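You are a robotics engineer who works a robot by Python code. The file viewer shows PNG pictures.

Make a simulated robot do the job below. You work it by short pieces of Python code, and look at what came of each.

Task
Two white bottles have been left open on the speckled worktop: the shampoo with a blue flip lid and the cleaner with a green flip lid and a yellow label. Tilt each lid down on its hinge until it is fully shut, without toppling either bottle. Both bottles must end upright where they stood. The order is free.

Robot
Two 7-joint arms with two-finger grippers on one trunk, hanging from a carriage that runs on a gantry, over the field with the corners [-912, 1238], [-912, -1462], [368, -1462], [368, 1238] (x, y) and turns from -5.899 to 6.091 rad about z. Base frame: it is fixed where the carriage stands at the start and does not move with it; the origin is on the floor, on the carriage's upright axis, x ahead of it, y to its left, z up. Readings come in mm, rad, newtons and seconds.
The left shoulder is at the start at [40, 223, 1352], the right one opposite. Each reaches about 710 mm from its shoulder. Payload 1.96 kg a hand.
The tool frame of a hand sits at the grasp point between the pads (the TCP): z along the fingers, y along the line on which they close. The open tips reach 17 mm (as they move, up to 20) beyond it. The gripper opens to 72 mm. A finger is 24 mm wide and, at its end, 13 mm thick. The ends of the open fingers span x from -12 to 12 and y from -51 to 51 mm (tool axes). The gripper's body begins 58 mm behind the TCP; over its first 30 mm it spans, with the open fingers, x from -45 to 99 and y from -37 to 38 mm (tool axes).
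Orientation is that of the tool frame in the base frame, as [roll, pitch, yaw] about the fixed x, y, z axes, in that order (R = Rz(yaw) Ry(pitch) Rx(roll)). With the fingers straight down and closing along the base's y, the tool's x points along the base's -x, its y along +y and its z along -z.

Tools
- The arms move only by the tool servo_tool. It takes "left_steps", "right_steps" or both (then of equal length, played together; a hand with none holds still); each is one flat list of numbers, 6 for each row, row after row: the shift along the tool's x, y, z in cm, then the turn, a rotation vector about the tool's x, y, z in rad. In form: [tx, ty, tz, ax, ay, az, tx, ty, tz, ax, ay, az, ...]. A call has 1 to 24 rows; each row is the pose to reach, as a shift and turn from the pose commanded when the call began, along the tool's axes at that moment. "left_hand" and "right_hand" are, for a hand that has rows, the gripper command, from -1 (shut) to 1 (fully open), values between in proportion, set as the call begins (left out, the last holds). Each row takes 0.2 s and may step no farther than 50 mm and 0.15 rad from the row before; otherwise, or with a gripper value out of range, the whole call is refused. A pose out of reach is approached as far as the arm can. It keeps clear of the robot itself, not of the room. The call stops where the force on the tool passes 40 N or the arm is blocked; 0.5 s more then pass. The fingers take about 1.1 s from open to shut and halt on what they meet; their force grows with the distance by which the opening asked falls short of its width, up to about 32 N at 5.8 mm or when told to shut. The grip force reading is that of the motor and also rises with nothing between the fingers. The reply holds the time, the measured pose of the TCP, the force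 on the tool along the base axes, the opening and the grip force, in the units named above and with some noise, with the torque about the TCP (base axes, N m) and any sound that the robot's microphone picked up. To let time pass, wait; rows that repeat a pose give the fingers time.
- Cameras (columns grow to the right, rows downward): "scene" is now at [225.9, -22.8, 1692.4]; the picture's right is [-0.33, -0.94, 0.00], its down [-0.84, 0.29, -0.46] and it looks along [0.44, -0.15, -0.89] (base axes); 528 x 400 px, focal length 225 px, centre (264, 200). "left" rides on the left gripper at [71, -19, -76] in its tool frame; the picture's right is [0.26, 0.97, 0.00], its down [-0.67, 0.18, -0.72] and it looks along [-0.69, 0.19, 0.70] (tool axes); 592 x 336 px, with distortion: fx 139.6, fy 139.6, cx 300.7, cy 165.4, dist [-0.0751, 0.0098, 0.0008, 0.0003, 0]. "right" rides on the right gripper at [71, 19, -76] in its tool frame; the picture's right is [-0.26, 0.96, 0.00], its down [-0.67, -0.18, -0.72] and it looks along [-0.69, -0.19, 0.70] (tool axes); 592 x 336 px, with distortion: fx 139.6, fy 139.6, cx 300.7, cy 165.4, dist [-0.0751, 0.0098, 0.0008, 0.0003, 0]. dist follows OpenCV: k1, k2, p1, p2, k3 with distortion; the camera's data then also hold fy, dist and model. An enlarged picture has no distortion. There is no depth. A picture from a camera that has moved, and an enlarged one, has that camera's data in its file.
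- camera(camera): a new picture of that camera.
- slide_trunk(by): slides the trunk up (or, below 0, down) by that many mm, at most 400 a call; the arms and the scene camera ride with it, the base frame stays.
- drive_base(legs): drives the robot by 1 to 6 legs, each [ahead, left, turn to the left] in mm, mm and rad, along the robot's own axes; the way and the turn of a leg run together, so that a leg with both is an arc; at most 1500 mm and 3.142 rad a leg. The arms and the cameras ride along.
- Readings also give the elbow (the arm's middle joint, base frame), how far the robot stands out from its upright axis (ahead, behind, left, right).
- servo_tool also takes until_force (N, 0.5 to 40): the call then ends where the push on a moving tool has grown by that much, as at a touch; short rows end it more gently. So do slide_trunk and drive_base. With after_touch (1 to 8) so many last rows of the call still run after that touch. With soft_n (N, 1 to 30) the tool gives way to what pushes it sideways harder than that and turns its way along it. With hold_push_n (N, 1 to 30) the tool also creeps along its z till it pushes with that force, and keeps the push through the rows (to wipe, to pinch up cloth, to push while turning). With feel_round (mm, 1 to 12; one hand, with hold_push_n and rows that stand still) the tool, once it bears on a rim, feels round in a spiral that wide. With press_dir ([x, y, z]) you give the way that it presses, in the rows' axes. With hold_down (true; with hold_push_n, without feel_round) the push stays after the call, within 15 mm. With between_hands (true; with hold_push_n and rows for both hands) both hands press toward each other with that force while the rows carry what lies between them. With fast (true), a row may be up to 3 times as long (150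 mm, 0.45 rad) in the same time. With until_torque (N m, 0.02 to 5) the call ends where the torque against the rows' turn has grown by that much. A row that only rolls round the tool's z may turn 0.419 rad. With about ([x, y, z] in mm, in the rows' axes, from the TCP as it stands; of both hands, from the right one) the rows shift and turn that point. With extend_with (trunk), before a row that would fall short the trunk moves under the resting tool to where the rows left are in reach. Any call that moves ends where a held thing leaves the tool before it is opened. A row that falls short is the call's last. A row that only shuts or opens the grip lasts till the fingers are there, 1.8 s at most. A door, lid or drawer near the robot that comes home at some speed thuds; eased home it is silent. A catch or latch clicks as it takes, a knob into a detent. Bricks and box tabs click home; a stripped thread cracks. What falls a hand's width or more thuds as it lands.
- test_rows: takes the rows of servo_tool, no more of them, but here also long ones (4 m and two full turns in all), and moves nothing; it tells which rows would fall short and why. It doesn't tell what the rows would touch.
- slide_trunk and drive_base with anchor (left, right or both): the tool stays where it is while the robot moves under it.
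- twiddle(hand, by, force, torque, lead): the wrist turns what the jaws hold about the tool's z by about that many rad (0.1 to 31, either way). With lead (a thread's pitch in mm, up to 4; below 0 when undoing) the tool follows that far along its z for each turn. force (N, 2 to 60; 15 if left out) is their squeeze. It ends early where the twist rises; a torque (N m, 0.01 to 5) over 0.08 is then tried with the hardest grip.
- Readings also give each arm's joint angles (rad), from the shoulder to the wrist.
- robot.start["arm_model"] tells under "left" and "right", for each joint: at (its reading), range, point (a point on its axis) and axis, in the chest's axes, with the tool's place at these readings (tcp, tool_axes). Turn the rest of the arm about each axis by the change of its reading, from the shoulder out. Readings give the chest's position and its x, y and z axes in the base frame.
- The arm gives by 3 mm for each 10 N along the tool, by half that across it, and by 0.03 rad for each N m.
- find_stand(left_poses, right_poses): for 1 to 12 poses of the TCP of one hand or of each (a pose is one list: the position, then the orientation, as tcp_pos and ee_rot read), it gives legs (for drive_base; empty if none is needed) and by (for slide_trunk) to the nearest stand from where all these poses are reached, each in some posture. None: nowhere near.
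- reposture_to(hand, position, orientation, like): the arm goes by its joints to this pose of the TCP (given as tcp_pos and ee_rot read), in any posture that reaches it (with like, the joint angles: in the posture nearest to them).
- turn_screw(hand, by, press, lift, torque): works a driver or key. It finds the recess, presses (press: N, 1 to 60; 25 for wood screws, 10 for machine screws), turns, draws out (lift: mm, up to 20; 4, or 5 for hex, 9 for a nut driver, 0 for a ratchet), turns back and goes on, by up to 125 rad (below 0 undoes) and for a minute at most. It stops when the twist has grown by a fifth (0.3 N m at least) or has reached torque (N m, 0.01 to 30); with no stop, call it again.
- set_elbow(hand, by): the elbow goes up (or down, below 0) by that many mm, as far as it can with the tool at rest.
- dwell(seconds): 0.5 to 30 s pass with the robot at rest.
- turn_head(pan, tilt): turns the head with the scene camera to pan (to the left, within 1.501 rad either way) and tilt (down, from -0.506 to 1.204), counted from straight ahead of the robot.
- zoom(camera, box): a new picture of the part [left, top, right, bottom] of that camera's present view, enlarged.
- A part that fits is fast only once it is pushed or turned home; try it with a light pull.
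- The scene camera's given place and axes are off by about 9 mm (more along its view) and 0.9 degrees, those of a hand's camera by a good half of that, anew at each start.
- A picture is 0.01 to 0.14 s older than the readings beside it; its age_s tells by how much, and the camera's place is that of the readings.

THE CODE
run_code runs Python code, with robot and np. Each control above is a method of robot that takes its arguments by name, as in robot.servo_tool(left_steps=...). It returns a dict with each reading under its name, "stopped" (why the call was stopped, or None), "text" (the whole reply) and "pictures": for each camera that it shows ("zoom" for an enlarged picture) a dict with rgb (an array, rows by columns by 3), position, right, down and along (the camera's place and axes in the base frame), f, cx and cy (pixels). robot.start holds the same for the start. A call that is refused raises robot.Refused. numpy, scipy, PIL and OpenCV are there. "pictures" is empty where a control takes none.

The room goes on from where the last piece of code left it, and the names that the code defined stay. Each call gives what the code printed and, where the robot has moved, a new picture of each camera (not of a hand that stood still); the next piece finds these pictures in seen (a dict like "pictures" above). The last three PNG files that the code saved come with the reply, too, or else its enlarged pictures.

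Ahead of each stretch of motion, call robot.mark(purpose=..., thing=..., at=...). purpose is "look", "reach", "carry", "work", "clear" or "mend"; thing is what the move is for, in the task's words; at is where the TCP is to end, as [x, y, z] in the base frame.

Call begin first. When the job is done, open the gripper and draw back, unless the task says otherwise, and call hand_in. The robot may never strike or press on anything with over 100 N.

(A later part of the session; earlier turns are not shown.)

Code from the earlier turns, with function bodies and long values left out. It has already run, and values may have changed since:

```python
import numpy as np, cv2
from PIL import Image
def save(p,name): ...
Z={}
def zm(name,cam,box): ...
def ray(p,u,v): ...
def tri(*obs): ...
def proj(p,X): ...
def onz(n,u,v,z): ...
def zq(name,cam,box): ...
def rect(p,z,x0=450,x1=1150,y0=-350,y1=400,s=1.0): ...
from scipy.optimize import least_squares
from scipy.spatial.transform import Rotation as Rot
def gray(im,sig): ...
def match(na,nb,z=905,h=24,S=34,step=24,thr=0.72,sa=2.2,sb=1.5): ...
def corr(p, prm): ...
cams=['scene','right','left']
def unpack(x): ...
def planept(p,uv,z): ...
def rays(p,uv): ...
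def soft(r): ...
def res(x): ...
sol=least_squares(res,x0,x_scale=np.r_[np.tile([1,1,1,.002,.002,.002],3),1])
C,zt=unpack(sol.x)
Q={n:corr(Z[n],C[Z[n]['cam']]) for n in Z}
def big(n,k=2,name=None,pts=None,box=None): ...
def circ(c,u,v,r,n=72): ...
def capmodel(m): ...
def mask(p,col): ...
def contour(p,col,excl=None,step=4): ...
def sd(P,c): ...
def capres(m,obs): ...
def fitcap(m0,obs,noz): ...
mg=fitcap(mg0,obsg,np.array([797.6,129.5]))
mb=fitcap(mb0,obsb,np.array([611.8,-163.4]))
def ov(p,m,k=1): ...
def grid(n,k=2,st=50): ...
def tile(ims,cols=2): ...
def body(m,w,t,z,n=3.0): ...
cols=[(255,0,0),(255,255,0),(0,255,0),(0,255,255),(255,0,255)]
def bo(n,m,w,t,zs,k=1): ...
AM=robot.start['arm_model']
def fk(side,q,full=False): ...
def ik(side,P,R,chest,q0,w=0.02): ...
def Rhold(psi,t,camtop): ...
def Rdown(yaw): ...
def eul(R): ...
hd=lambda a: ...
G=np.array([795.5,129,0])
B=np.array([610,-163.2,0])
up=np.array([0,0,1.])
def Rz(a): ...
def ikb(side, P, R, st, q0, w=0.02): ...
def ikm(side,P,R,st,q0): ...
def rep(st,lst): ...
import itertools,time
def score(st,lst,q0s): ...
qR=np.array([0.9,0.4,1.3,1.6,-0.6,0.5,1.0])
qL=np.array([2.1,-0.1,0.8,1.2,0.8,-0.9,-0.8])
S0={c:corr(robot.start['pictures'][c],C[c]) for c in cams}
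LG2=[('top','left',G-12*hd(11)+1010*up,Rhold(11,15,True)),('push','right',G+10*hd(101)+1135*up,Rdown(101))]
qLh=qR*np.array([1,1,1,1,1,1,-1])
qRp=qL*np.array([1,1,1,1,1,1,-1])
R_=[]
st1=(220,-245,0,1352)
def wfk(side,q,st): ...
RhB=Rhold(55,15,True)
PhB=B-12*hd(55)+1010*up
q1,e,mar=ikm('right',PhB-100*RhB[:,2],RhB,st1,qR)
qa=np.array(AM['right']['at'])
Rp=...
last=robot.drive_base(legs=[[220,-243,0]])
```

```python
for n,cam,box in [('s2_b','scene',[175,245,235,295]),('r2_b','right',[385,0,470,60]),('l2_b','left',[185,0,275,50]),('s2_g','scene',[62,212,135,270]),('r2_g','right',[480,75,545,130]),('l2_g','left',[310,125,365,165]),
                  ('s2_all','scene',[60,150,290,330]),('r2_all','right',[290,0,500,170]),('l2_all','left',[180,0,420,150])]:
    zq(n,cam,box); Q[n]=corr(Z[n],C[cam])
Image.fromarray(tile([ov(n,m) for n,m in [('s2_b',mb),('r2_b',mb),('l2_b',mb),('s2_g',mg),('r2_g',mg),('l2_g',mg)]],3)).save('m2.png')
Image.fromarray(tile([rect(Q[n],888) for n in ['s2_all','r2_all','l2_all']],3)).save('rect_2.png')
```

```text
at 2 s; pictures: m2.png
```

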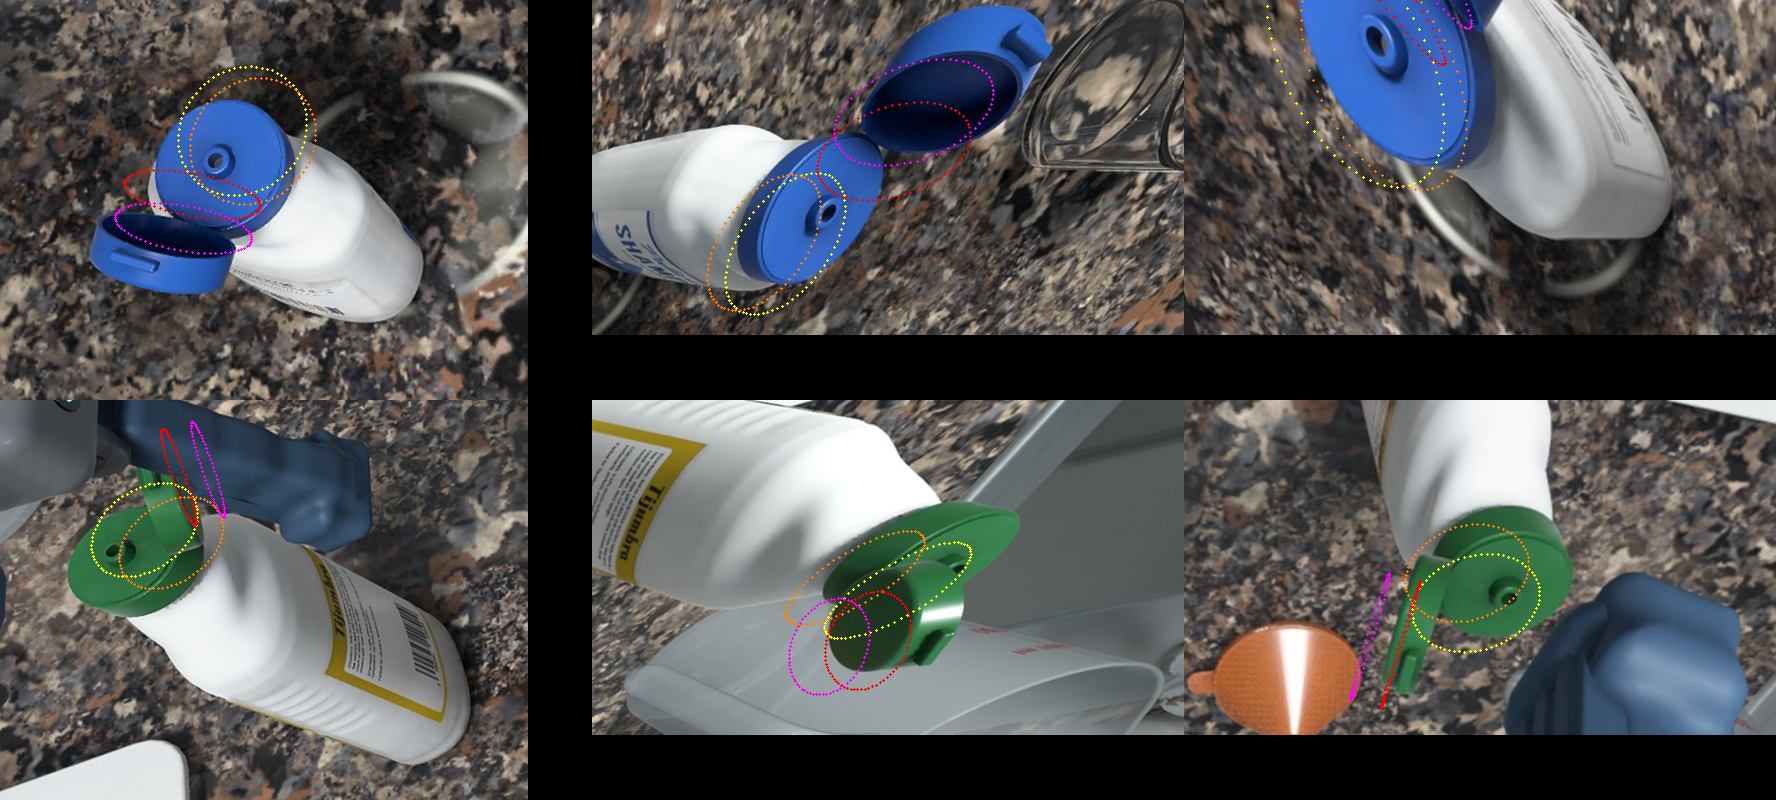

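```python
print('b nozzle',tri((Q['s2_b'],216,161),(Q['r2_b'],237,211),(Q['l2_b'],192,39)))
print('b tab',tri((Q['s2_b'],134,259),(Q['r2_b'],440,40)))
print('g nozzle',tri((Q['s2_g'],114,151),(Q['r2_g'],365,169),(Q['l2_g'],325,199)))
print('g tab',tri((Q['r2_g'],340,250),(Q['l2_g'],222,276)))
def matchp(pa,pb,z=888,h=24,S=34,step=30,thr=0.7,sa=2.0,sb=2.0):
    A=gray(rect(pa,z),sa);Bq=gray(rect(pb,z),sb);out=[]
    for r in range(h+S,700-h-S,step):
        for c in range(h+S,750-h-S,step):
            t=A[r-h:r+h+1,c-h:c+h+1]
            if t.std()<3: continue
            m=cv2.matchTemplate(Bq[r-h-S:r+h+S+1,c-h-S:c+h+S+1],t,cv2.TM_CCOEFF_NORMED)
            _,mx,_,(j,i)=cv2.minMaxLoc(m)
            if mx>thr and 0<i<2*S and 0<j<2*S:
                m2=m.copy(); m2[max(0,i-6):i+7,max(0,j-6):j+7]=0
                if m2.max()>mx-0.2: continue
                di=(m[i-1,j]-m[i+1,j])/(2*(m[i-1,j]-2*mx+m[i+1,j])); dj=(m[i,j-1]-m[i,j+1])/(2*(m[i,j-1]-2*mx+m[i,j+1]))
                Pa=np.array([1150-r,400-c,z]);Pb=np.array([1150-(r+i+di-S),400-(c+j+dj-S),z])
                out.append(np.r_[proj(pa,Pa)[0],proj(pb,Pb)[0],(Pb-Pa)[:2]])
    o=np.array(out)
    return o[np.linalg.norm(o[:,4:]-np.median(o[:,4:],0),axis=1)<8]
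groups2={}
for a,b in [('s_all','r_all'),('s_all','l_all'),('r_all','l_all'),('s2_all','r2_all'),('s2_all','l2_all'),('r2_all','l2_all'),('s_all','s2_all'),('r_all','r2_all'),('l_all','l2_all')]:
    o=matchp(Q[a],Q[b]);groups2[(a,b)]=o[:,:4];print(a,b,len(o),np.median(o[:,4:],0),o[:,4:].std(0))
```

```text
b nozzle (array([ 601.1, -154.1, 1095. ]), [0.7, 0.5, 1.0])
b tab (array([ 569.4, -133. , 1133.7]), [0.0, 0.0])
g nozzle (array([ 784.7,  134.4, 1107.1]), [0.7, 0.7, 0.8])
g tab (array([ 793.3,   98.2, 1142.9]), [0.4, 0.4])
s_all r_all 162 [-0.0255 -0.0992] [0.3126 1.3537]
s_all l_all 225 [-0.0482  0.3014] [0.3913 0.8244]
r_all l_all 153 [0.0109 0.4299] [0.3104 0.4704]
s2_all r2_all 179 [-0.3237  0.8952] [0.5064 0.4204]
s2_all l2_all 167 [ 0.9338 -0.9836] [0.4395 0.487 ]
r2_all l2_all 119 [ 1.098  -1.8806] [0.3574 0.4887]
s_all s2_all 217 [-8.4431  8.5171] [0.6806 0.5372]
r_all r2_all 62 [-8.4713  9.848 ] [0.8276 0.6731]
l_all l2_all 148 [-7.0941  7.0987] [0.9797 0.799 ]
at 2 s; pictures: none, as the robot has not moved
```

```python
S1={c:corr(seen[c],C[c]) for c in cams}
def rectg(p,z,x0,x1,y0,y1,s): return rect(p,z,x0,x1,y0,y1,s)
a=rectg(S0['scene'],0,0,1000,-1200,200,2);b=rectg(S1['scene'],0,0,1000,-1200,200,2)
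c_=rectg(S0['right'],0,0,1000,-1200,200,2);d_=rectg(S1['right'],0,0,1000,-1200,200,2)
g=lambda im:np.clip(255*(im/255.)**0.6*1.3,0,255).astype(np.uint8)
Image.fromarray(tile([g(a),g(b),g(c_),g(d_)],2)).save('floor.png')
def mt(A,Bq,h=30,S=15,step=30,thr=0.6):
    out=[]
    for r in range(h+S,A.shape[0]-h-S,step):
        for c in range(h+S,A.shape[1]-h-S,step):
            t=A[r-h:r+h+1,c-h:c+h+1]
            m=cv2.matchTemplate(Bq[r-h-S:r+h+S+1,c-h-S:c+h+S+1],t,cv2.TM_CCOEFF_NORMED)
            _,mx,_,(j,i)=cv2.minMaxLoc(m)
            if mx>thr and 0<i<2*S and 0<j<2*S:
                di=(m[i-1,j]-m[i+1,j])/(2*(m[i-1,j]-2*mx+m[i+1,j])); dj=(m[i,j-1]-m[i,j+1])/(2*(m[i,j-1]-2*mx+m[i,j+1]))
                out.append((1000-2*r,200-2*c,-2*(i+di-S),-2*(j+dj-S),mx))
    return np.array(out)
print(np.round(mt(gray(a,1.5),gray(b,1.5)),1)); print(np.round(mt(gray(c_,2),gray(d_,2)),1))
```

```text
[  610.   -790.     -0.6     1.5     0.9]
 [  610.   -850.     -1.2     1.2     0.9]
 [  610.   -910.     -1.4     1.4     1. ]
 [  610.   -970.     -1.      2.3     1. ]
 [  610.  -1030.     -0.9     1.7     0.9]
 [  610.  -1090.     -1.3     1.6     0.9]
 [  550.   -190.    -24.1     3.4     0.6]
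 [  550.   -310.    -23.6    23.4     0.6]
 [  550.   -550.     -0.9    -1.4     0.8]
 [  550.   -610.     -0.3     1.      0.9]
 [  550.   -670.     -0.7     1.      0.9]
 [  550.   -730.     -0.7     1.1     0.9]
 [  550.   -790.     -0.7     1.3     1. ]
 [  550.   -850.     -1.2     1.6     0.9]
 [  550.   -910.     -1.3     1.6     1. ]
 [  550.   -970.     -0.9     1.9     0.9]
 [  550.  -1030.     -0.7     1.8     0.9]
 [  550.  -1090.     -1.      1.5     0.9]
 [  490.   -190.     -9.     -0.7     0.8]
 [  490.   -250.    -10.4     2.1     0.7]
 [  490.   -310.     -7.3     4.3     0.6]
 [  490.   -370.     -5.6     5.2     0.7]
 [  490.   -430.     -1.1     2.4     0.9]
 [  490.   -490.     -1.8     0.9     0.8]
 [  490.   -550.     -0.5     1.2     0.9]
 [  490.   -610.     -0.5     1.4     0.9]
 [  490.   -670.     -0.3     0.9     0.9]
 [  490.   -730.     -0.5     1.      1. ]
 [  490.   -790.     -0.7     1.3     1. ]
 [  490.   -850.     -0.8     1.6     1. ]
 [  490.   -910.     -1.3     1.4     1. ]
 [  490.   -970.     -0.7     1.2     0.9]
 [  490.  -1030.     -0.4     1.3     0.9]
 [  490.  -1090.     -0.9     1.5     0.9]
 [  430.    110.     -1.6     0.6     0.9]
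 [  430.     50.     -1.7     0.4     0.8]
 [  430.    -10.     -2.2     0.6     0.7]
 [  430.   -130.     -1.6     0.3     0.6]
 [  430.   -190.     -0.4     1.7     0.7]
 [  430.   -250.     -0.      1.6     0.7]
 [  430.   -310.      0.5    -0.2     0.8]
 [  430.   -370.     -0.1    -0.7     0.7]
 [  430.   -430.     -1.9     0.7     0.8]
 [  430.   -490.     -1.6     0.9     0.8]
 [  430.   -550.     -0.5     1.3     0.9]
 [  430.   -610.     -0.5     1.3     0.9]
 [  430.   -670.     -0.6     0.9     1. ]
 [  430.   -730.     -0.7     0.9     1. ]
 [  430.   -790.     -0.4     1.2     1. ]
 [  430.   -850.     -0.4     1.4     1. ]
 [  430.   -910.     -0.8     1.2     1. ]
 [  430.   -970.     -0.3     1.      0.9]
 [  430.  -1030.     -0.3     0.9     0.9]
 [  430.  -1090.     -0.5     0.9     0.9]
 [  370.    110.     -0.2     0.2     0.9]
 [  370.     50.     -0.6     0.3     0.9]
 [  370.    -10.     -0.5     1.7     0.8]
 [  370.   -310.     -0.7    -0.1     0.6]
 [  370.   -370.      0.2     0.2     0.8]
 [  370.   -430.     -0.4     0.3     0.8]
 [  370.   -490.     -0.5     0.4     0.8]
 [  370.   -550.     -0.3     1.      0.9]
 [  370.   -610.     -0.8     1.1     0.9]
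 [  370.   -670.     -0.5     1.3     0.9]
 [  370.   -730.     -0.6     1.1     1. ]
 [  370.   -790.     -0.7     0.8     1. ]
 [  370.   -850.     -0.5     0.8     1. ]
 [  370.   -910.     -0.4     1.2     1. ]
 [  370.   -970.     -0.2     1.4     1. ]
 [  370.  -1030.      0.2     2.1     0.7]
 [  310.    110.      0.1     0.1     0.9]
 [  310.     50.      0.1     0.      0.9]
 [  310.   -370.      0.1     0.6     0.7]
 [  310.   -430.     -0.     -0.5     0.7]
 [  310.   -490.     -0.4    -0.5     0.8]
 [  310.   -550.     -0.5     0.8     0.9]
 [  310.   -610.     -0.5     0.9     0.9]
 [  310.   -670.     -0.3     1.      0.9]
 [  310.   -730.     -0.5     0.9     0.9]
 [  310.   -790.     -0.6     0.5     1. ]
 [  310.   -850.     -0.6     0.6     1. ]
 [  310.   -910.     -0.5     1.      1. ]
 [  310.   -970.      0.1     1.9     0.9]
 [  250.   -370.      0.     -0.1     0.6]
 [  250.   -430.     -0.4    -0.4     0.6]
 [  250.   -490.     -0.6    -0.3     0.8]
 [  250.   -550.     -0.3     0.5     0.9]
 [  250.   -610.     -0.2     0.5     0.9]
 [  250.   -670.      0.      0.8     1. ]
 [  250.   -730.     -0.7     0.7     0.9]
 [  250.   -790.     -0.7     0.4     0.9]
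 [  250.   -850.     -1.2     0.5     0.9]
 [  250.   -910.     -0.9     2.      0.8]
 [  250.   -970.     -2.6     2.6     0.6]
 [  190.   -370.      0.1    -0.1     0.7]
 [  190.   -430.     -0.6     0.2     0.8]
 [  190.   -490.     -0.7     0.3     0.8]
 [  190.   -550.     -0.2     0.6     0.9]
 [  190.   -610.     -0.5     0.4     0.9]
 [  190.   -670.     -0.4     0.6     1. ]
 [  190.   -730.     -0.6     0.7     1. ]
 [  190.   -790.     -0.4     0.      0.9]
 [  130.   -370.     -0.1     0.3     0.9]
 [  130.   -430.     -0.4     0.2     0.9]
 [  130.   -490.     -0.4     0.2     0.9]
 [  130.   -550.     -0.4     0.7     0.9]
 [  130.   -610.     -0.6     0.5     1. ]
 [  130.   -670.     -0.4     0.2     1. ]
 [  130.   -730.      0.1     0.8     1. ]
 [  130.   -790.      0.6     0.6     0.9]]
[[  910.   -790.    -13.2     8.9     0.9]
 [  910.   -850.    -10.1     8.5     1. ]
 [  910.   -910.    -10.4     7.8     1. ]
 [  850.   -790.     -5.3    10.      0.9]
 [  850.   -850.     -7.9     9.      0.9]
 [  850.   -910.     -9.4     8.1     1. ]
 [  790.   -790.     -4.6     9.9     0.8]
 [  790.   -850.     -5.7     9.4     0.9]
 [  790.   -910.     -7.4     8.      0.9]
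 [  790.   -970.    -10.2     1.5     1. ]
 [  790.  -1030.    -11.6     3.4     0.9]
 [  790.  -1090.     -8.4     1.2     0.9]
 [  730.   -790.     -4.5     0.6     0.7]
 [  730.   -850.     -4.9     4.6     0.8]
 [  730.   -910.     -3.6     5.8     0.9]
 [  730.   -970.     -1.2     1.2     0.9]
 [  730.  -1030.      0.8     2.      0.9]
 [  730.  -1090.      0.8     2.2     0.9]
 [  670.   -730.     -0.1     1.4     0.9]
 [  670.   -790.     -0.3     0.8     0.9]
 [  670.   -850.     -0.1     0.2     0.9]
 [  670.   -910.     -2.      0.8     0.9]
 [  670.   -970.     -1.6     0.9     0.9]
 [  670.  -1030.      0.4     1.9     0.9]
 [  670.  -1090.      0.5     2.4     0.9]
 [  610.   -610.     -2.4     2.5     0.7]
 [  610.   -670.     -0.1     1.8     0.9]
 [  610.   -730.     -0.1     2.1     0.9]
 [  610.   -790.     -0.2     1.3     0.9]
 [  610.   -850.      0.2    -0.9     0.9]
 [  610.   -910.     -0.7     1.      0.9]
 [  610.   -970.     -0.      2.3     0.9]
 [  610.  -1030.      1.      1.8     0.9]
 [  610.  -1090.     -0.6     1.6     0.9]
 [  550.   -550.      0.9     2.      0.9]
 [  550.   -610.      0.4     1.1     1. ]
 [  550.   -670.      0.4     1.      0.9]
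 [  550.   -730.      0.3     1.3     1. ]
 [  550.   -790.     -0.5     1.5     0.9]
 [  550.   -850.     -0.      0.7     0.9]
 [  550.   -910.      0.2     1.9     1. ]
 [  550.   -970.      0.1     3.      0.9]
 [  550.  -1030.      0.8     3.3     0.9]
 [  550.  -1090.     -0.3     3.5     0.9]
 [  490.   -490.      1.      1.5     0.9]
 [  490.   -550.      0.1     1.1     0.9]
 [  490.   -610.      0.5     0.7     0.9]
 [  490.   -670.      1.      0.5     1. ]
 [  490.   -730.      0.2     0.9     1. ]
 [  490.   -790.     -0.1     1.7     1. ]
 [  490.   -850.     -0.1     2.      1. ]
 [  490.   -910.      0.1     1.5     1. ]
 [  490.   -970.      0.9     1.3     0.9]
 [  490.  -1030.      0.6     2.9     0.9]
 [  490.  -1090.     -0.4     3.9     0.8]
 [  430.   -490.     -0.3     2.2     0.8]
 [  430.   -550.     -0.5     0.8     0.9]
 [  430.   -610.      0.8    -0.4     0.9]
 [  430.   -670.      0.9     0.3     1. ]
 [  430.   -730.      0.2     0.9     1. ]
 [  430.   -790.     -0.      0.8     1. ]
 [  430.   -850.      0.2     0.8     1. ]
 [  430.   -910.      0.2     1.3     0.9]
 [  430.   -970.      0.8     1.5     0.9]
 [  370.   -550.      4.9    -1.7     0.7]
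 [  370.   -610.      3.2     0.9     0.9]
 [  370.   -670.      0.7     0.3     1. ]
 [  370.   -730.      0.2     0.9     1. ]
 [  370.   -790.      0.3     0.3     0.9]
 [  370.   -850.      0.5     0.4     0.9]
 [  370.   -910.     -0.2     1.9     0.9]
 [  370.   -970.     -1.3     6.9     0.6]
 [  310.   -670.      3.6     0.8     0.6]
 [  310.   -730.      3.3     0.1     0.6]
 [  310.   -790.      2.5    -2.8     0.8]
 [  310.   -850.      0.7    -0.8     0.8]]
at 2 s; pictures: floor.png
```

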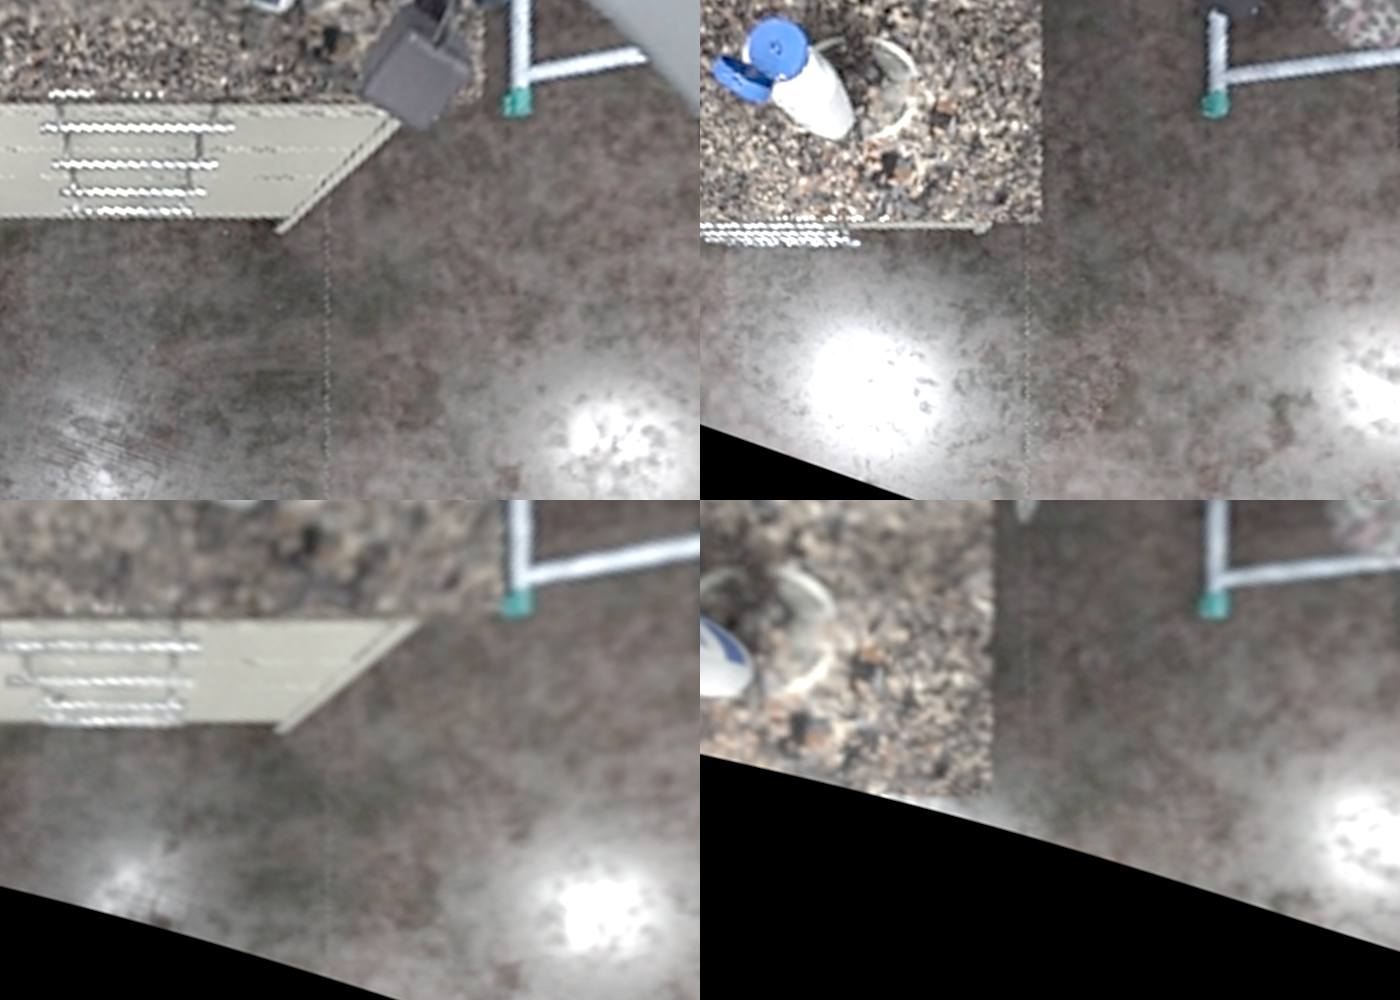

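```python
for c in cams:
    Z['f0_'+c]=dict(robot.start['pictures'][c],cam=c); Z['f1_'+c]=dict(seen[c],cam=c)
fg={}
for c,A_,B_,sg in [('scene',a,b,1.5),('right',c_,d_,2)]:
    if isinstance(A_,str): A_=rectg(S0[c],0,0,1000,-1200,200,2);B_=rectg(S1[c],0,0,1000,-1200,200,2)
    o=mt(gray(A_,sg),gray(B_,sg));o=o[(o[:,4]>0.88)&(np.abs(o[:,2:4]).max(1)<3)&(o[:,0]<680)&(o[:,1]<-540)]
    Pa=np.c_[o[:,:2],np.zeros(len(o))];Pb=Pa+np.c_[o[:,2:4],np.zeros(len(o))]
    fg[('f0_'+c,'f1_'+c)]=np.c_[proj(S0[c],Pa),proj(S1[c],Pb)]
pts3b=[[('s_all',123,292),('r_all',454,75),('l_all',477,164)],
 [('s_g',171,223),('r_g',283,228),('s2_g',114,151),('r2_g',365,169),('l2_g',325,199)],
 [('s_g',231,113),('r_g',249,291),('l_g',204,262),('r2_g',340,250),('l2_g',222,276)],
 [('s_b',203,184),('r_b',338,203),('l_b',85,198),('s2_b',134,259),('r2_b',440,40)],
 [('s_b',233,157),('r_b',280,213),('s2_b',216,161),('r2_b',237,211),('l2_b',192,39)],[('s_g',152,47),('r_g',193,272)]]
def plres(Qq,gr,z,sig,w):
    r=[]
    for (na,nb),g in gr.items():
        da=rays(Qq[na],g[:,:2]);db=rays(Qq[nb],g[:,2:]);oa=Qq[na]['position'];ob=Qq[nb]['position']
        Pa=oa+da*((z-oa[2])/da[:,2:]);Pb=ob+db*((z-ob[2])/db[:,2:])
        sc=np.linalg.norm(Pb-ob,axis=1,keepdims=True)/700
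        r+=list(w*soft(((Pa-Pb)[:,:2]/sc/sig).ravel()))
    return r
def ptres(Qq,pts):
    r=[]
    for ob in pts:
        A=np.zeros((3,3));b=np.zeros(3);R=[]
        for n,u,v in ob:
            o,d=ray(Qq[n],u,v);Mm=np.eye(3)-np.outer(d,d);A+=Mm;b+=Mm@o;R.append((o,Mm))
        X=np.linalg.solve(A,b)
        for o,Mm in R: r+=list(soft(Mm@(X-o)/np.linalg.norm(X-o)*700))
    return r
names=sorted({n for k in list(groups2)+list(fg) for n in k}|{o[0] for ob in pts3b for o in ob})
def stand(n): return 1 if (n[1]=='2' or n[1]=='1') else 0
def mkQ(x,ns):
    C,z=unpack(x);Qq={}
    for n in ns:
        c=Z[n]['cam'];k=19+6*(cams.index(c)+3*stand(n)); Qq[n]=corr(Z[n],C[c]+x[k:k+6])
    return Qq
def res2(x):
    C,z=unpack(x);Qq=mkQ(x,names)
    r=plres(Qq,groups2,z,0.6,0.4)+plres(Qq,fg,0,0.6,0.5)+ptres(Qq,pts3b)
    r+=list(C['scene'][:3]/[6,6,10])+list(C['scene'][3:]/0.01)
    for c in ('right','left'): r+=list(C[c][:3]/[3.5,3.5,6])+list(C[c][3:]/0.006)
    r+=list(x[19:]/np.tile([.5,.5,.5,.001,.001,.001],6))
    return np.array(r)
x0=np.r_[sol.x,np.zeros(36)]
sol2=least_squares(res2,x0,x_scale=np.r_[np.tile([1,1,1,.002,.002,.002],3),1,np.tile([1,1,1,.002,.002,.002],6)])
C,zt=unpack(sol2.x);print(C,zt,np.median(np.abs(sol2.fun)))
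print(np.sqrt(np.diag(np.linalg.inv(sol2.jac.T@sol2.jac)))[:19]); print(sol2.x[19:].reshape(6,6))
Q=mkQ(sol2.x,list(Z))
for ob in pts3b: print(ob[0],tri(*[(Q[n],u,v) for n,u,v in ob]))
```

```text
{'scene': array([ 2.9808,  4.4322,  6.6491, -0.0002,  0.0118, -0.0023]), 'right': array([ 4.3619,  0.9943, -0.8693,  0.0024,  0.0007, -0.0002]), 'left': array([ -3.173 ,   1.9656, -10.855 ,   0.0024,   0.0031,   0.0003])} 909.2796685512415 0.07515062877662554
[2.4791 2.4627 3.2703 0.0012 0.0013 0.0015 2.3927 2.2166 3.2345 0.0011 0.0013 0.0013 2.4131 2.2249 3.1639 0.0011 0.0013 0.0013 2.2818]
[[ 0.1969  0.1518 -0.0001 -0.0001  0.     -0.0004]
 [ 0.514  -0.0381  0.0017  0.0005  0.0004 -0.0007]
 [-0.5503 -0.274   0.4135  0.0003 -0.0002 -0.0004]
 [-0.1762 -0.121   0.0167  0.0001  0.0001  0.0003]
 [-0.425   0.0584 -0.0077 -0.0005 -0.0004  0.0007]
 [ 0.4856  0.3141 -0.4889 -0.0002  0.0003  0.0004]]
('s_all', 123, 292) (array([590.4, 246.3, 925.1]), [0.3, 0.1, 0.2])
('s_g', 171, 223) (array([ 776.3,  126. , 1119.3]), [0.8, 0.7, 0.1, 0.4, 0.2])
('s_g', 231, 113) (array([ 784.7,   90.7, 1155. ]), [0.6, 0.9, 0.4, 0.7, 0.5])
('s_b', 203, 184) (array([ 567.1, -134.7, 1144.9]), [0.1, 0.6, 0.4, 0.4, 0.3])
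('s_b', 233, 157) (array([ 597.2, -155.5, 1108.4]), [0.5, 0.7, 0.1, 0.0, 0.3])
('s_g', 152, 47) (array([1008.2,  154.4,  994.4]), [0.1, 0.1])
at 2 s; pictures: none, as the robot has not moved
```

```python
def pose(r,side): return np.array(r[side+'_tcp_pos'],float),Rot.from_euler('xyz',r[side+'_ee_rot']).as_matrix()
zq('r2_f','right',[215,100,395,200]);zq('l2_f','left',[215,100,395,200])
Q=mkQ(sol2.x,list(Z))
ims=[]
for n,side in [('r2_f','right'),('l2_f','left')]:
    P,R=pose(last,side);pts=[]
    for sg in (1,-1):
        L=[np.linspace([12,36*sg,17],[12,49*sg,17],14),np.linspace([-12,36*sg,17],[12,36*sg,17],24),np.linspace([12,36*sg,17],[12,36*sg,-10],27)]
        pts.append((np.vstack(L)@R.T+P,(255,255,0)))
    ims.append(big(n,2,pts=pts))
Image.fromarray(tile(ims,1)).save('f.png')
obsg=[(Q['s_g'],contour(Q['s_g'],'g',lambda u,v:v<112)),(Q['r_g'],contour(Q['r_g'],'g',lambda u,v:v>286,2)),(Q['l_g'],contour(Q['l_g'],'g',lambda u,v:(u>257)|((v>250)&(u<215)),2)),
      (Q['r2_g'],contour(Q['r2_g'],'g',lambda u,v:(u>322)&(v>225))),(Q['l2_g'],contour(Q['l2_g'],'g',lambda u,v:(v>288)))]
obsb=[(Q['s_b'],contour(Q['s_b'],'b',lambda u,v:(u>235)&(v>160))),(Q['r_b'],contour(Q['r_b'],'b')),(Q['l_b'],contour(Q['l_b'],'b')),
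      (Q['s2_b'],contour(Q['s2_b'],'b')),(Q['r2_b'],contour(Q['r2_b'],'b',lambda u,v:(u>445))),(Q['l2_b'],contour(Q['l2_b'],'b',lambda u,v:v<4))]
mg=fitcap(np.r_[776.3,126,1115,mg[3:]],obsg,np.array([776.3,126]));mb=fitcap(np.r_[597.2,-155.5,1104,mb[3:]],obsb,np.array([597.2,-155.5]))
Image.fromarray(tile([ov(n,m) for n,m in [('s2_b',mb),('r2_b',mb),('l2_b',mb),('s2_g',mg),('r2_g',mg),('l2_g',mg)]],3)).save('m2.png')
```

```text
[ 775.7  126.  1114.9   18.7   15.2   -1.3    2.     7.5   19.6    0.7] [-75.3028 112.2542] 1.2430530569364289
[ 597.7 -155.6 1103.1   20.1   14.8    2.5    1.9    9.6   20.5    2.3] [145.5605 111.6443] 1.0625495745507014
at 2 s; pictures: f.png, m2.png
```

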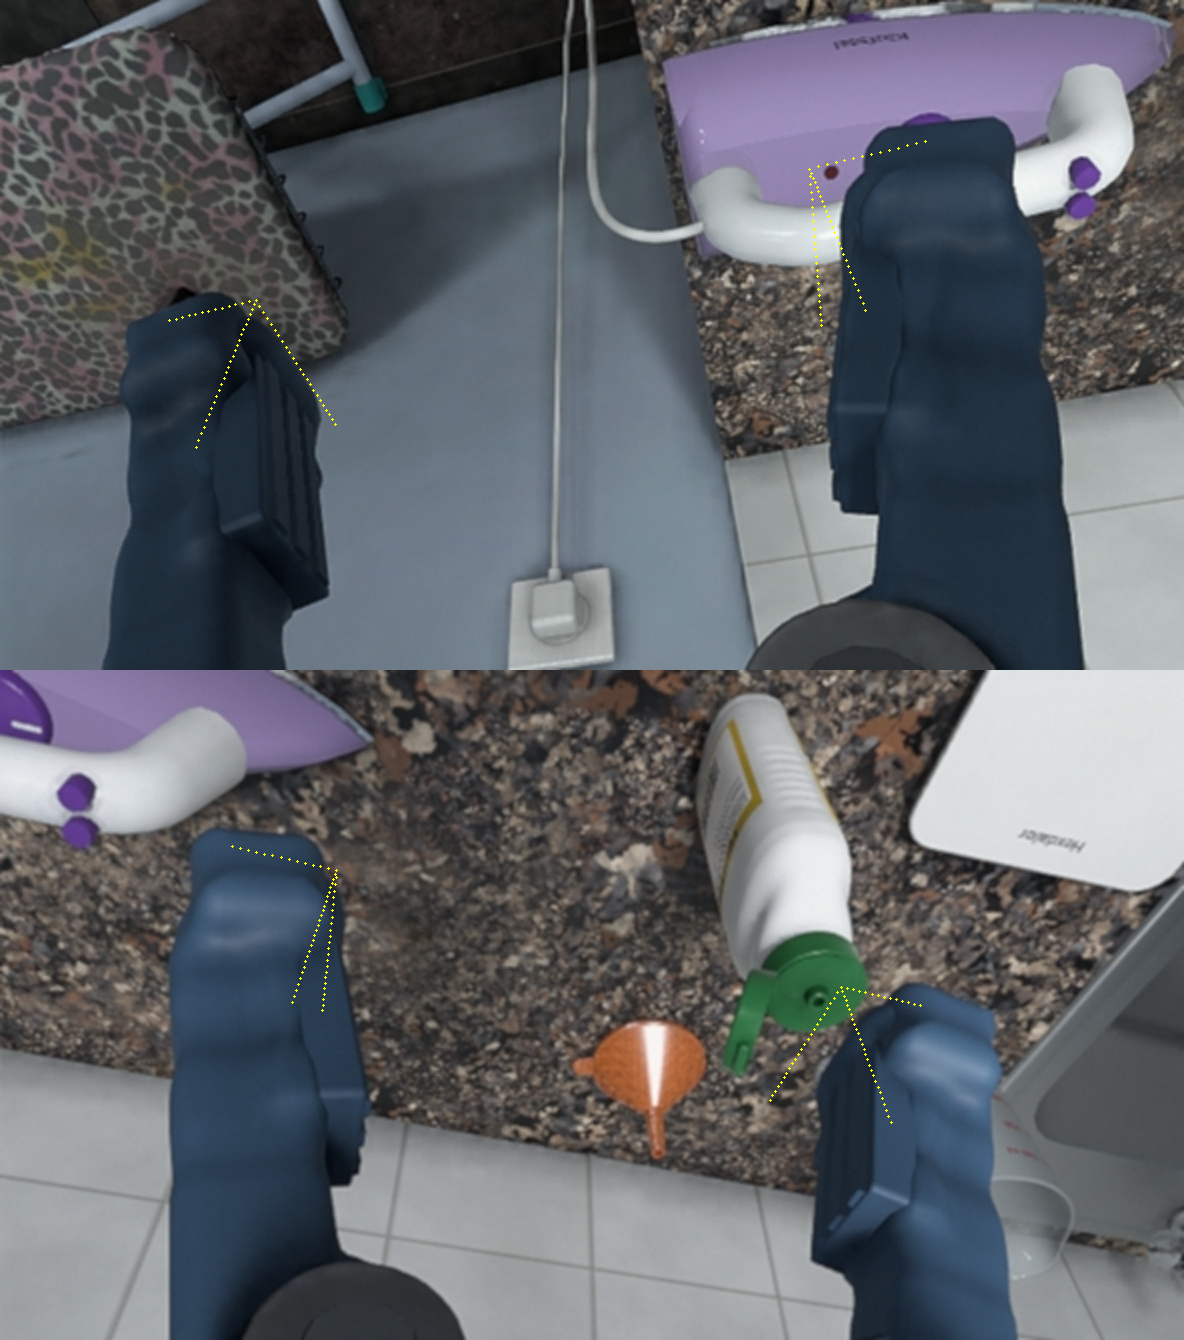

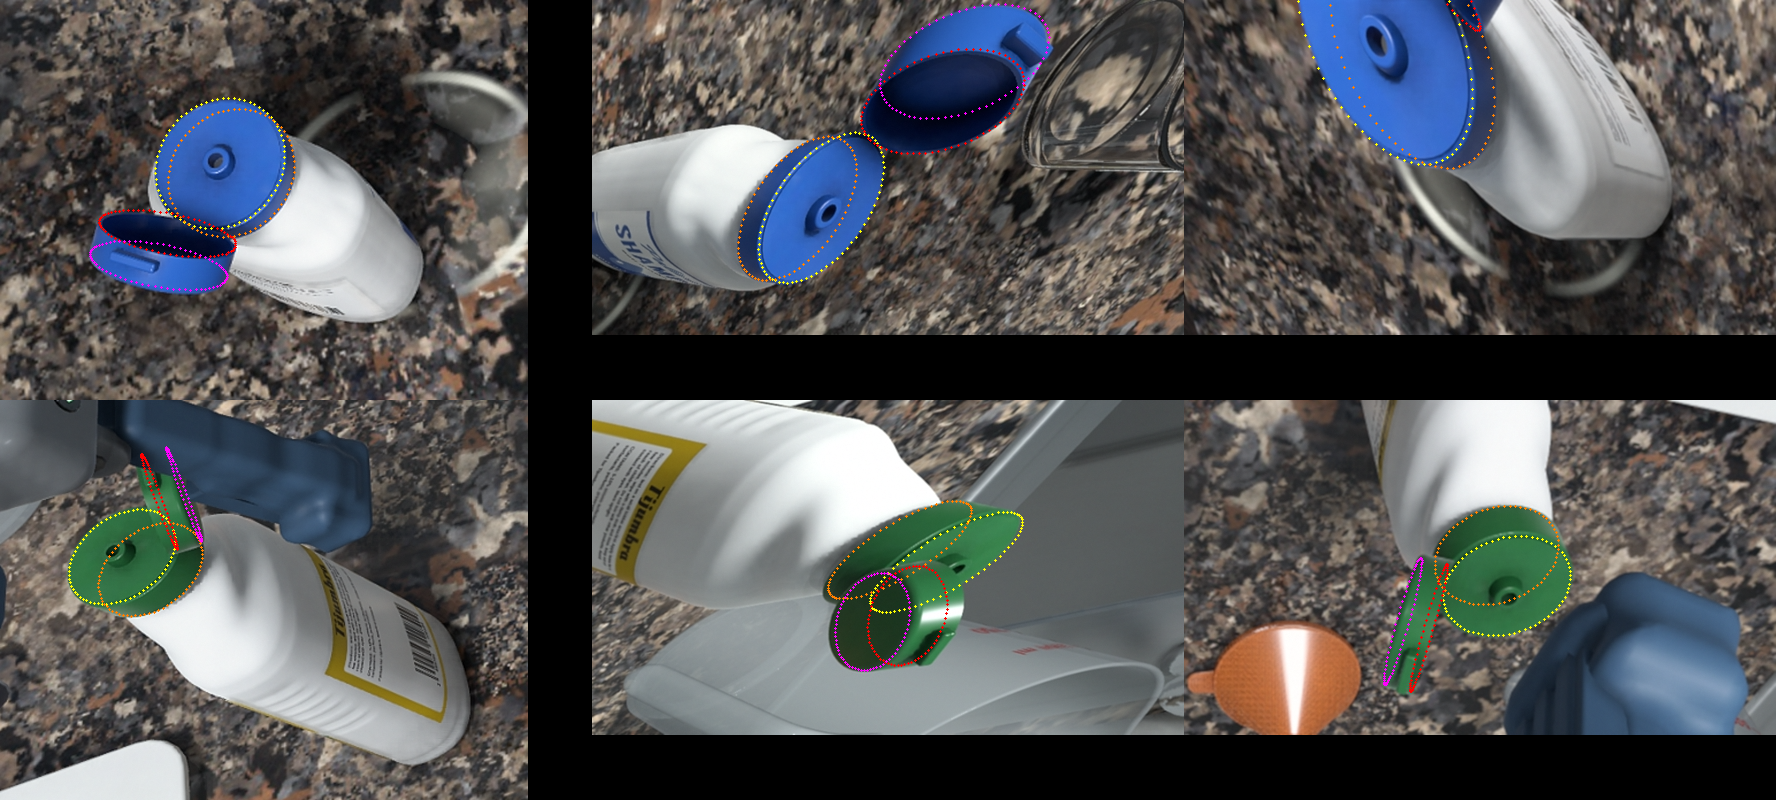

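```python
def prof(n,a=0.22):
    t=np.linspace(0,1,2001);v=np.minimum(1,np.minimum(t,1-t)/a);s=np.cumsum(v);s/=s[-1]
    return np.interp(np.arange(1,n+1)/n,t,s)
def bez(ctrl,s):
    c=[np.array(x,float) for x in ctrl]
    while len(c)>1: c=[(1-s)*c[i]+s*c[i+1] for i in range(len(c)-1)]
    return c[0]
def path(ctrl,R0,R1,n,rv=None,rs=lambda s:s):
    rv=Rot.from_matrix(R1@R0.T).as_rotvec() if rv is None else rv
    return [(bez(ctrl,s),Rot.from_rotvec(rv*rs(s)).as_matrix()@R0) for s in prof(n)]
def mkrows(P0,R0,ps):
    out=[];pp,rp=P0,R0;mx=[0,0]
    for P,R in ps:
        out+=list(R0.T@(P-P0)/10)+list(Rot.from_matrix(R0.T@R).as_rotvec())
        mx=[max(mx[0],np.linalg.norm(P-pp)),max(mx[1],Rot.from_matrix(rp.T@R).magnitude())];pp,rp=P,R
    print('max step',np.round(mx,3))
    return [float(x) for x in out]
def stnow(r): return (r['chest position'][0],r['chest position'][1],np.arctan2(r['chest axes'][0][1],r['chest axes'][0][0]),r['chest position'][2])
def sim(side,ps,r,every=3):
    st=stnow(r);q=np.array(r[side+'_joint angles'])
    for i,(P,R) in enumerate(ps):
        q,e,mar=ikm(side,P,R,st,q)
        if i%every==every-1 or i==len(ps)-1: print(i,np.round(P),np.round(q,2),round(e,2),round(mar,2),np.round(wfk(side,q,st)[2][3]))
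B=np.array([597.6,-155.6,0]);phB=145.5;eB=hd(phB)
RhB=Rhold(phB-90,12,True);PhB=B-6*hd(phB-90)+1025*up
RpB=Rdown(phB-180)
Pr,Rr=pose(last,'right');Pl,Rl=pose(last,'left')
preR=PhB-85*RhB[:,2]
psR=path([Pr,Pr+[-40,0,-120],preR-70*RhB[:,2]+[0,0,40],preR],Rr,RhB,24)
preL=B+72*eB+1195*up
psL=path([Pl,(Pl+preL)/2+[0,0,25],preL],Rl,RpB,24)
rr=mkrows(Pr,Rr,psR);rl=mkrows(Pl,Rl,psL)
sim('right',psR,last);sim('left',psL,last,6)
print(robot.test_rows(left_steps=rl,right_steps=rr)['text'])
```

```text
max step [21.248  0.128]
max step [11.964  0.032]
2 [ 608. -375. 1329.] [ 2.61  0.22  0.76  1.57  1.01 -1.05 -0.25] 0.0 0.36 [ 402. -501. 1565.]
5 [ 591. -367. 1281.] [ 2.44  0.49  0.92  1.76  0.94 -0.88  0.11] 0.0 0.53 [ 421. -566. 1525.]
8 [ 569. -349. 1224.] [ 2.22  0.75  1.01  1.97  0.74 -0.63  0.47] 0.0 0.54 [ 427. -623. 1465.]
11 [ 551. -323. 1170.] [ 1.36  0.95  1.81  2.09  0.97 -0.26  0.57] 0.0 0.43 [ 424. -659. 1323.]
14 [ 539. -293. 1121.] [ 0.8   0.95  2.07  2.15  0.74 -0.01  0.6 ] 0.0 0.37 [ 385. -662. 1244.]
17 [ 536. -262. 1079.] [0.46 0.87 2.07 2.1  0.33 0.13 0.54] 0.0 0.42 [ 348. -646. 1190.]
20 [ 542. -237. 1051.] [0.25 0.7  2.06 1.98 0.04 0.14 0.48] 0.0 0.5 [ 318. -612. 1147.]
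23 [ 547. -229. 1043.] [ 0.19  0.63  2.06  1.92 -0.05  0.13  0.48] 0.0 0.5 [ 309. -597. 1134.]
5 [ 650.  -24. 1290.] [ 2.51  0.26  0.54  1.48  0.98 -0.96 -0.65] 0.0 0.45 [ 420.   34. 1546.]
11 [ 606.  -59. 1261.] [ 2.52  0.36  0.72  1.77  0.99 -0.77 -0.62] 0.0 0.45 [ 413.   56. 1544.]
17 [ 563.  -95. 1222.] [ 2.46  0.39  0.85  2.01  0.95 -0.6  -0.56] 0.0 0.51 [ 423.   62. 1534.]
23 [ 538. -115. 1195.] [ 2.36  0.39  0.95  2.11  0.97 -0.48 -0.54] 0.0 0.41 [ 439.   61. 1518.]
every row is in reach
at 2 s; pictures: scene
```

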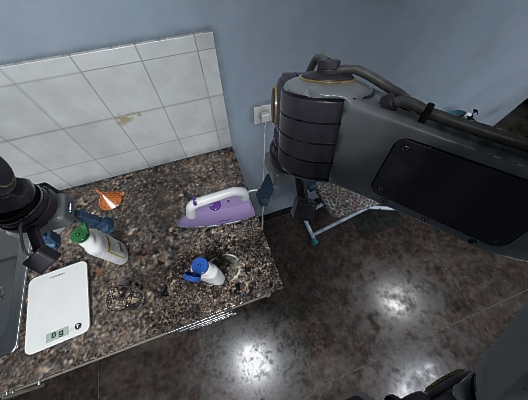

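```python
robot.mark(purpose='reach',thing='shampoo bottle and its blue flip lid',at=list(map(float,PhB)))
last=robot.servo_tool(left_steps=rl,right_steps=rr,left_hand=-1,right_hand=1)
print(last['text']); print(preR,eul(RhB),preL,eul(RpB))
```

```text
time: 7.4
left_tcp_pos: [537.0, -115.1, 1194.5]
left_ee_rot: [-3.138, 0.005, 2.541]
left_force: [0.3, 0.4, -0.7]
left_wrist_torque: [-0.02, 0.03, -0.01]
left_grip_width: 0.0
left_grasp_force: 31.1
left_joint angles: [2.766, -0.152, 0.283, 2.157, -0.044, -0.579, -0.262]
left_elbow: [370.6, -67.8, 1578.5]
right_tcp_pos: [548.6, -231.2, 1041.7]
right_ee_rot: [-3.14, -1.357, 0.963]
right_force: [-0.1, -0.1, 0.6]
right_wrist_torque: [0.01, -0.01, 0.02]
right_grip_width: 72.0
right_grasp_force: 0.0
right_joint angles: [0.915, 0.642, 1.075, 1.894, -0.691, 0.23, 0.838]
right_elbow: [420.7, -599.6, 1206.8]
left joints allow a turn about the tool's z of: [1.047, -3.491]
right joints allow a turn about the tool's z of: [2.443, -4.189]
trunk travel left (down, up): [-675.0, 165.0]
robot x, y, heading: [211.9, -240.4, 0.005]
stands out: [388.0, 94.0, 281.0, 428.0]
chest position: [212.1, -241.4, 1352.5]
chest axes: [[1.0, 0.0032, -0.0001], [-0.0032, 1.0, 0.0], [0.0001, 0.0, 1.0]]
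head pan, tilt: [-0.335, 1.089]
[ 547.1091 -229.0647 1042.6725] [ 3.1416 -1.3614  0.9687] [ 538.2629 -114.8188 1195.    ] [3.1416 0.     2.5395]
at 7 s; pictures: scene, right, left
```

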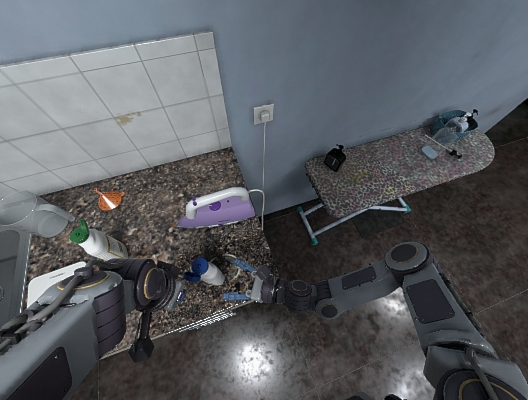

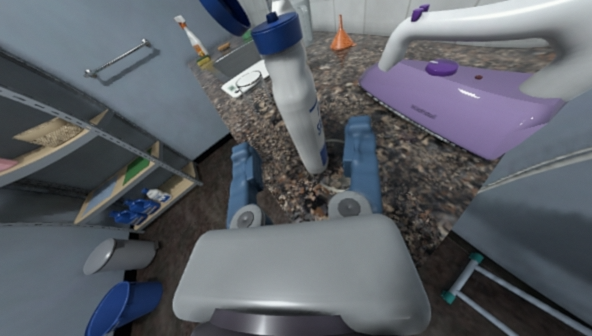

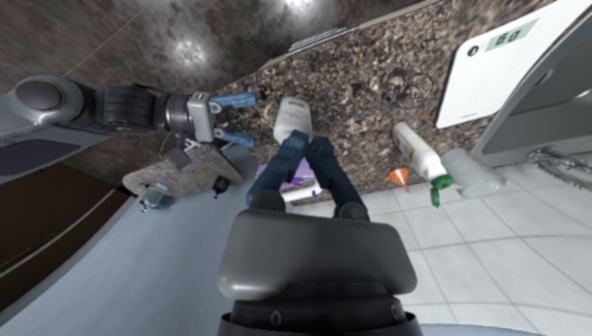

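```python
def zc(n,cam,box):
    zq(n,cam,box); Q[n]=corr(Z[n],C[cam]); return Q[n]
zc('r3_b','right',[195,0,345,80]);zc('r3_B','right',[215,20,395,200]);zc('s3_b','scene',[165,240,265,310]);zc('l3_f','left',[240,80,360,190])
Pl,Rl=pose(last,'left');Pr,Rr=pose(last,'right')
def tipbox(P,R,z=20,hy=13): return np.vstack([np.linspace([12,-hy,z],[12,hy,z],14),np.linspace([-12,-hy,z],[-12,hy,z],14),np.linspace([12,hy,z],[-12,hy,z],12),np.linspace([12,-hy,z],[-12,-hy,z],12)])@R.T+P
i1=ov('r3_b',mb,2)
i2=big('r3_B',2,pts=[(body(mb,73,42,z),c) for z,c in zip([912,1035,1057],cols)])
md=capmodel(mb)
i3=big('s3_b',2,pts=[(md['top'],(255,255,0)),(md['l1'],(255,0,255)),(tipbox(Pl,Rl),(255,0,0))])
i4=big('l3_f',2,pts=[(md['top'],(255,255,0)),(md['l1'],(255,0,255)),(tipbox(Pl,Rl),(255,0,0))])
Image.fromarray(tile([i1,i2],1)).save('a.png');Image.fromarray(tile([i3,i4],1)).save('b.png')
```

```text
at 7 s; pictures: a.png, b.png
```

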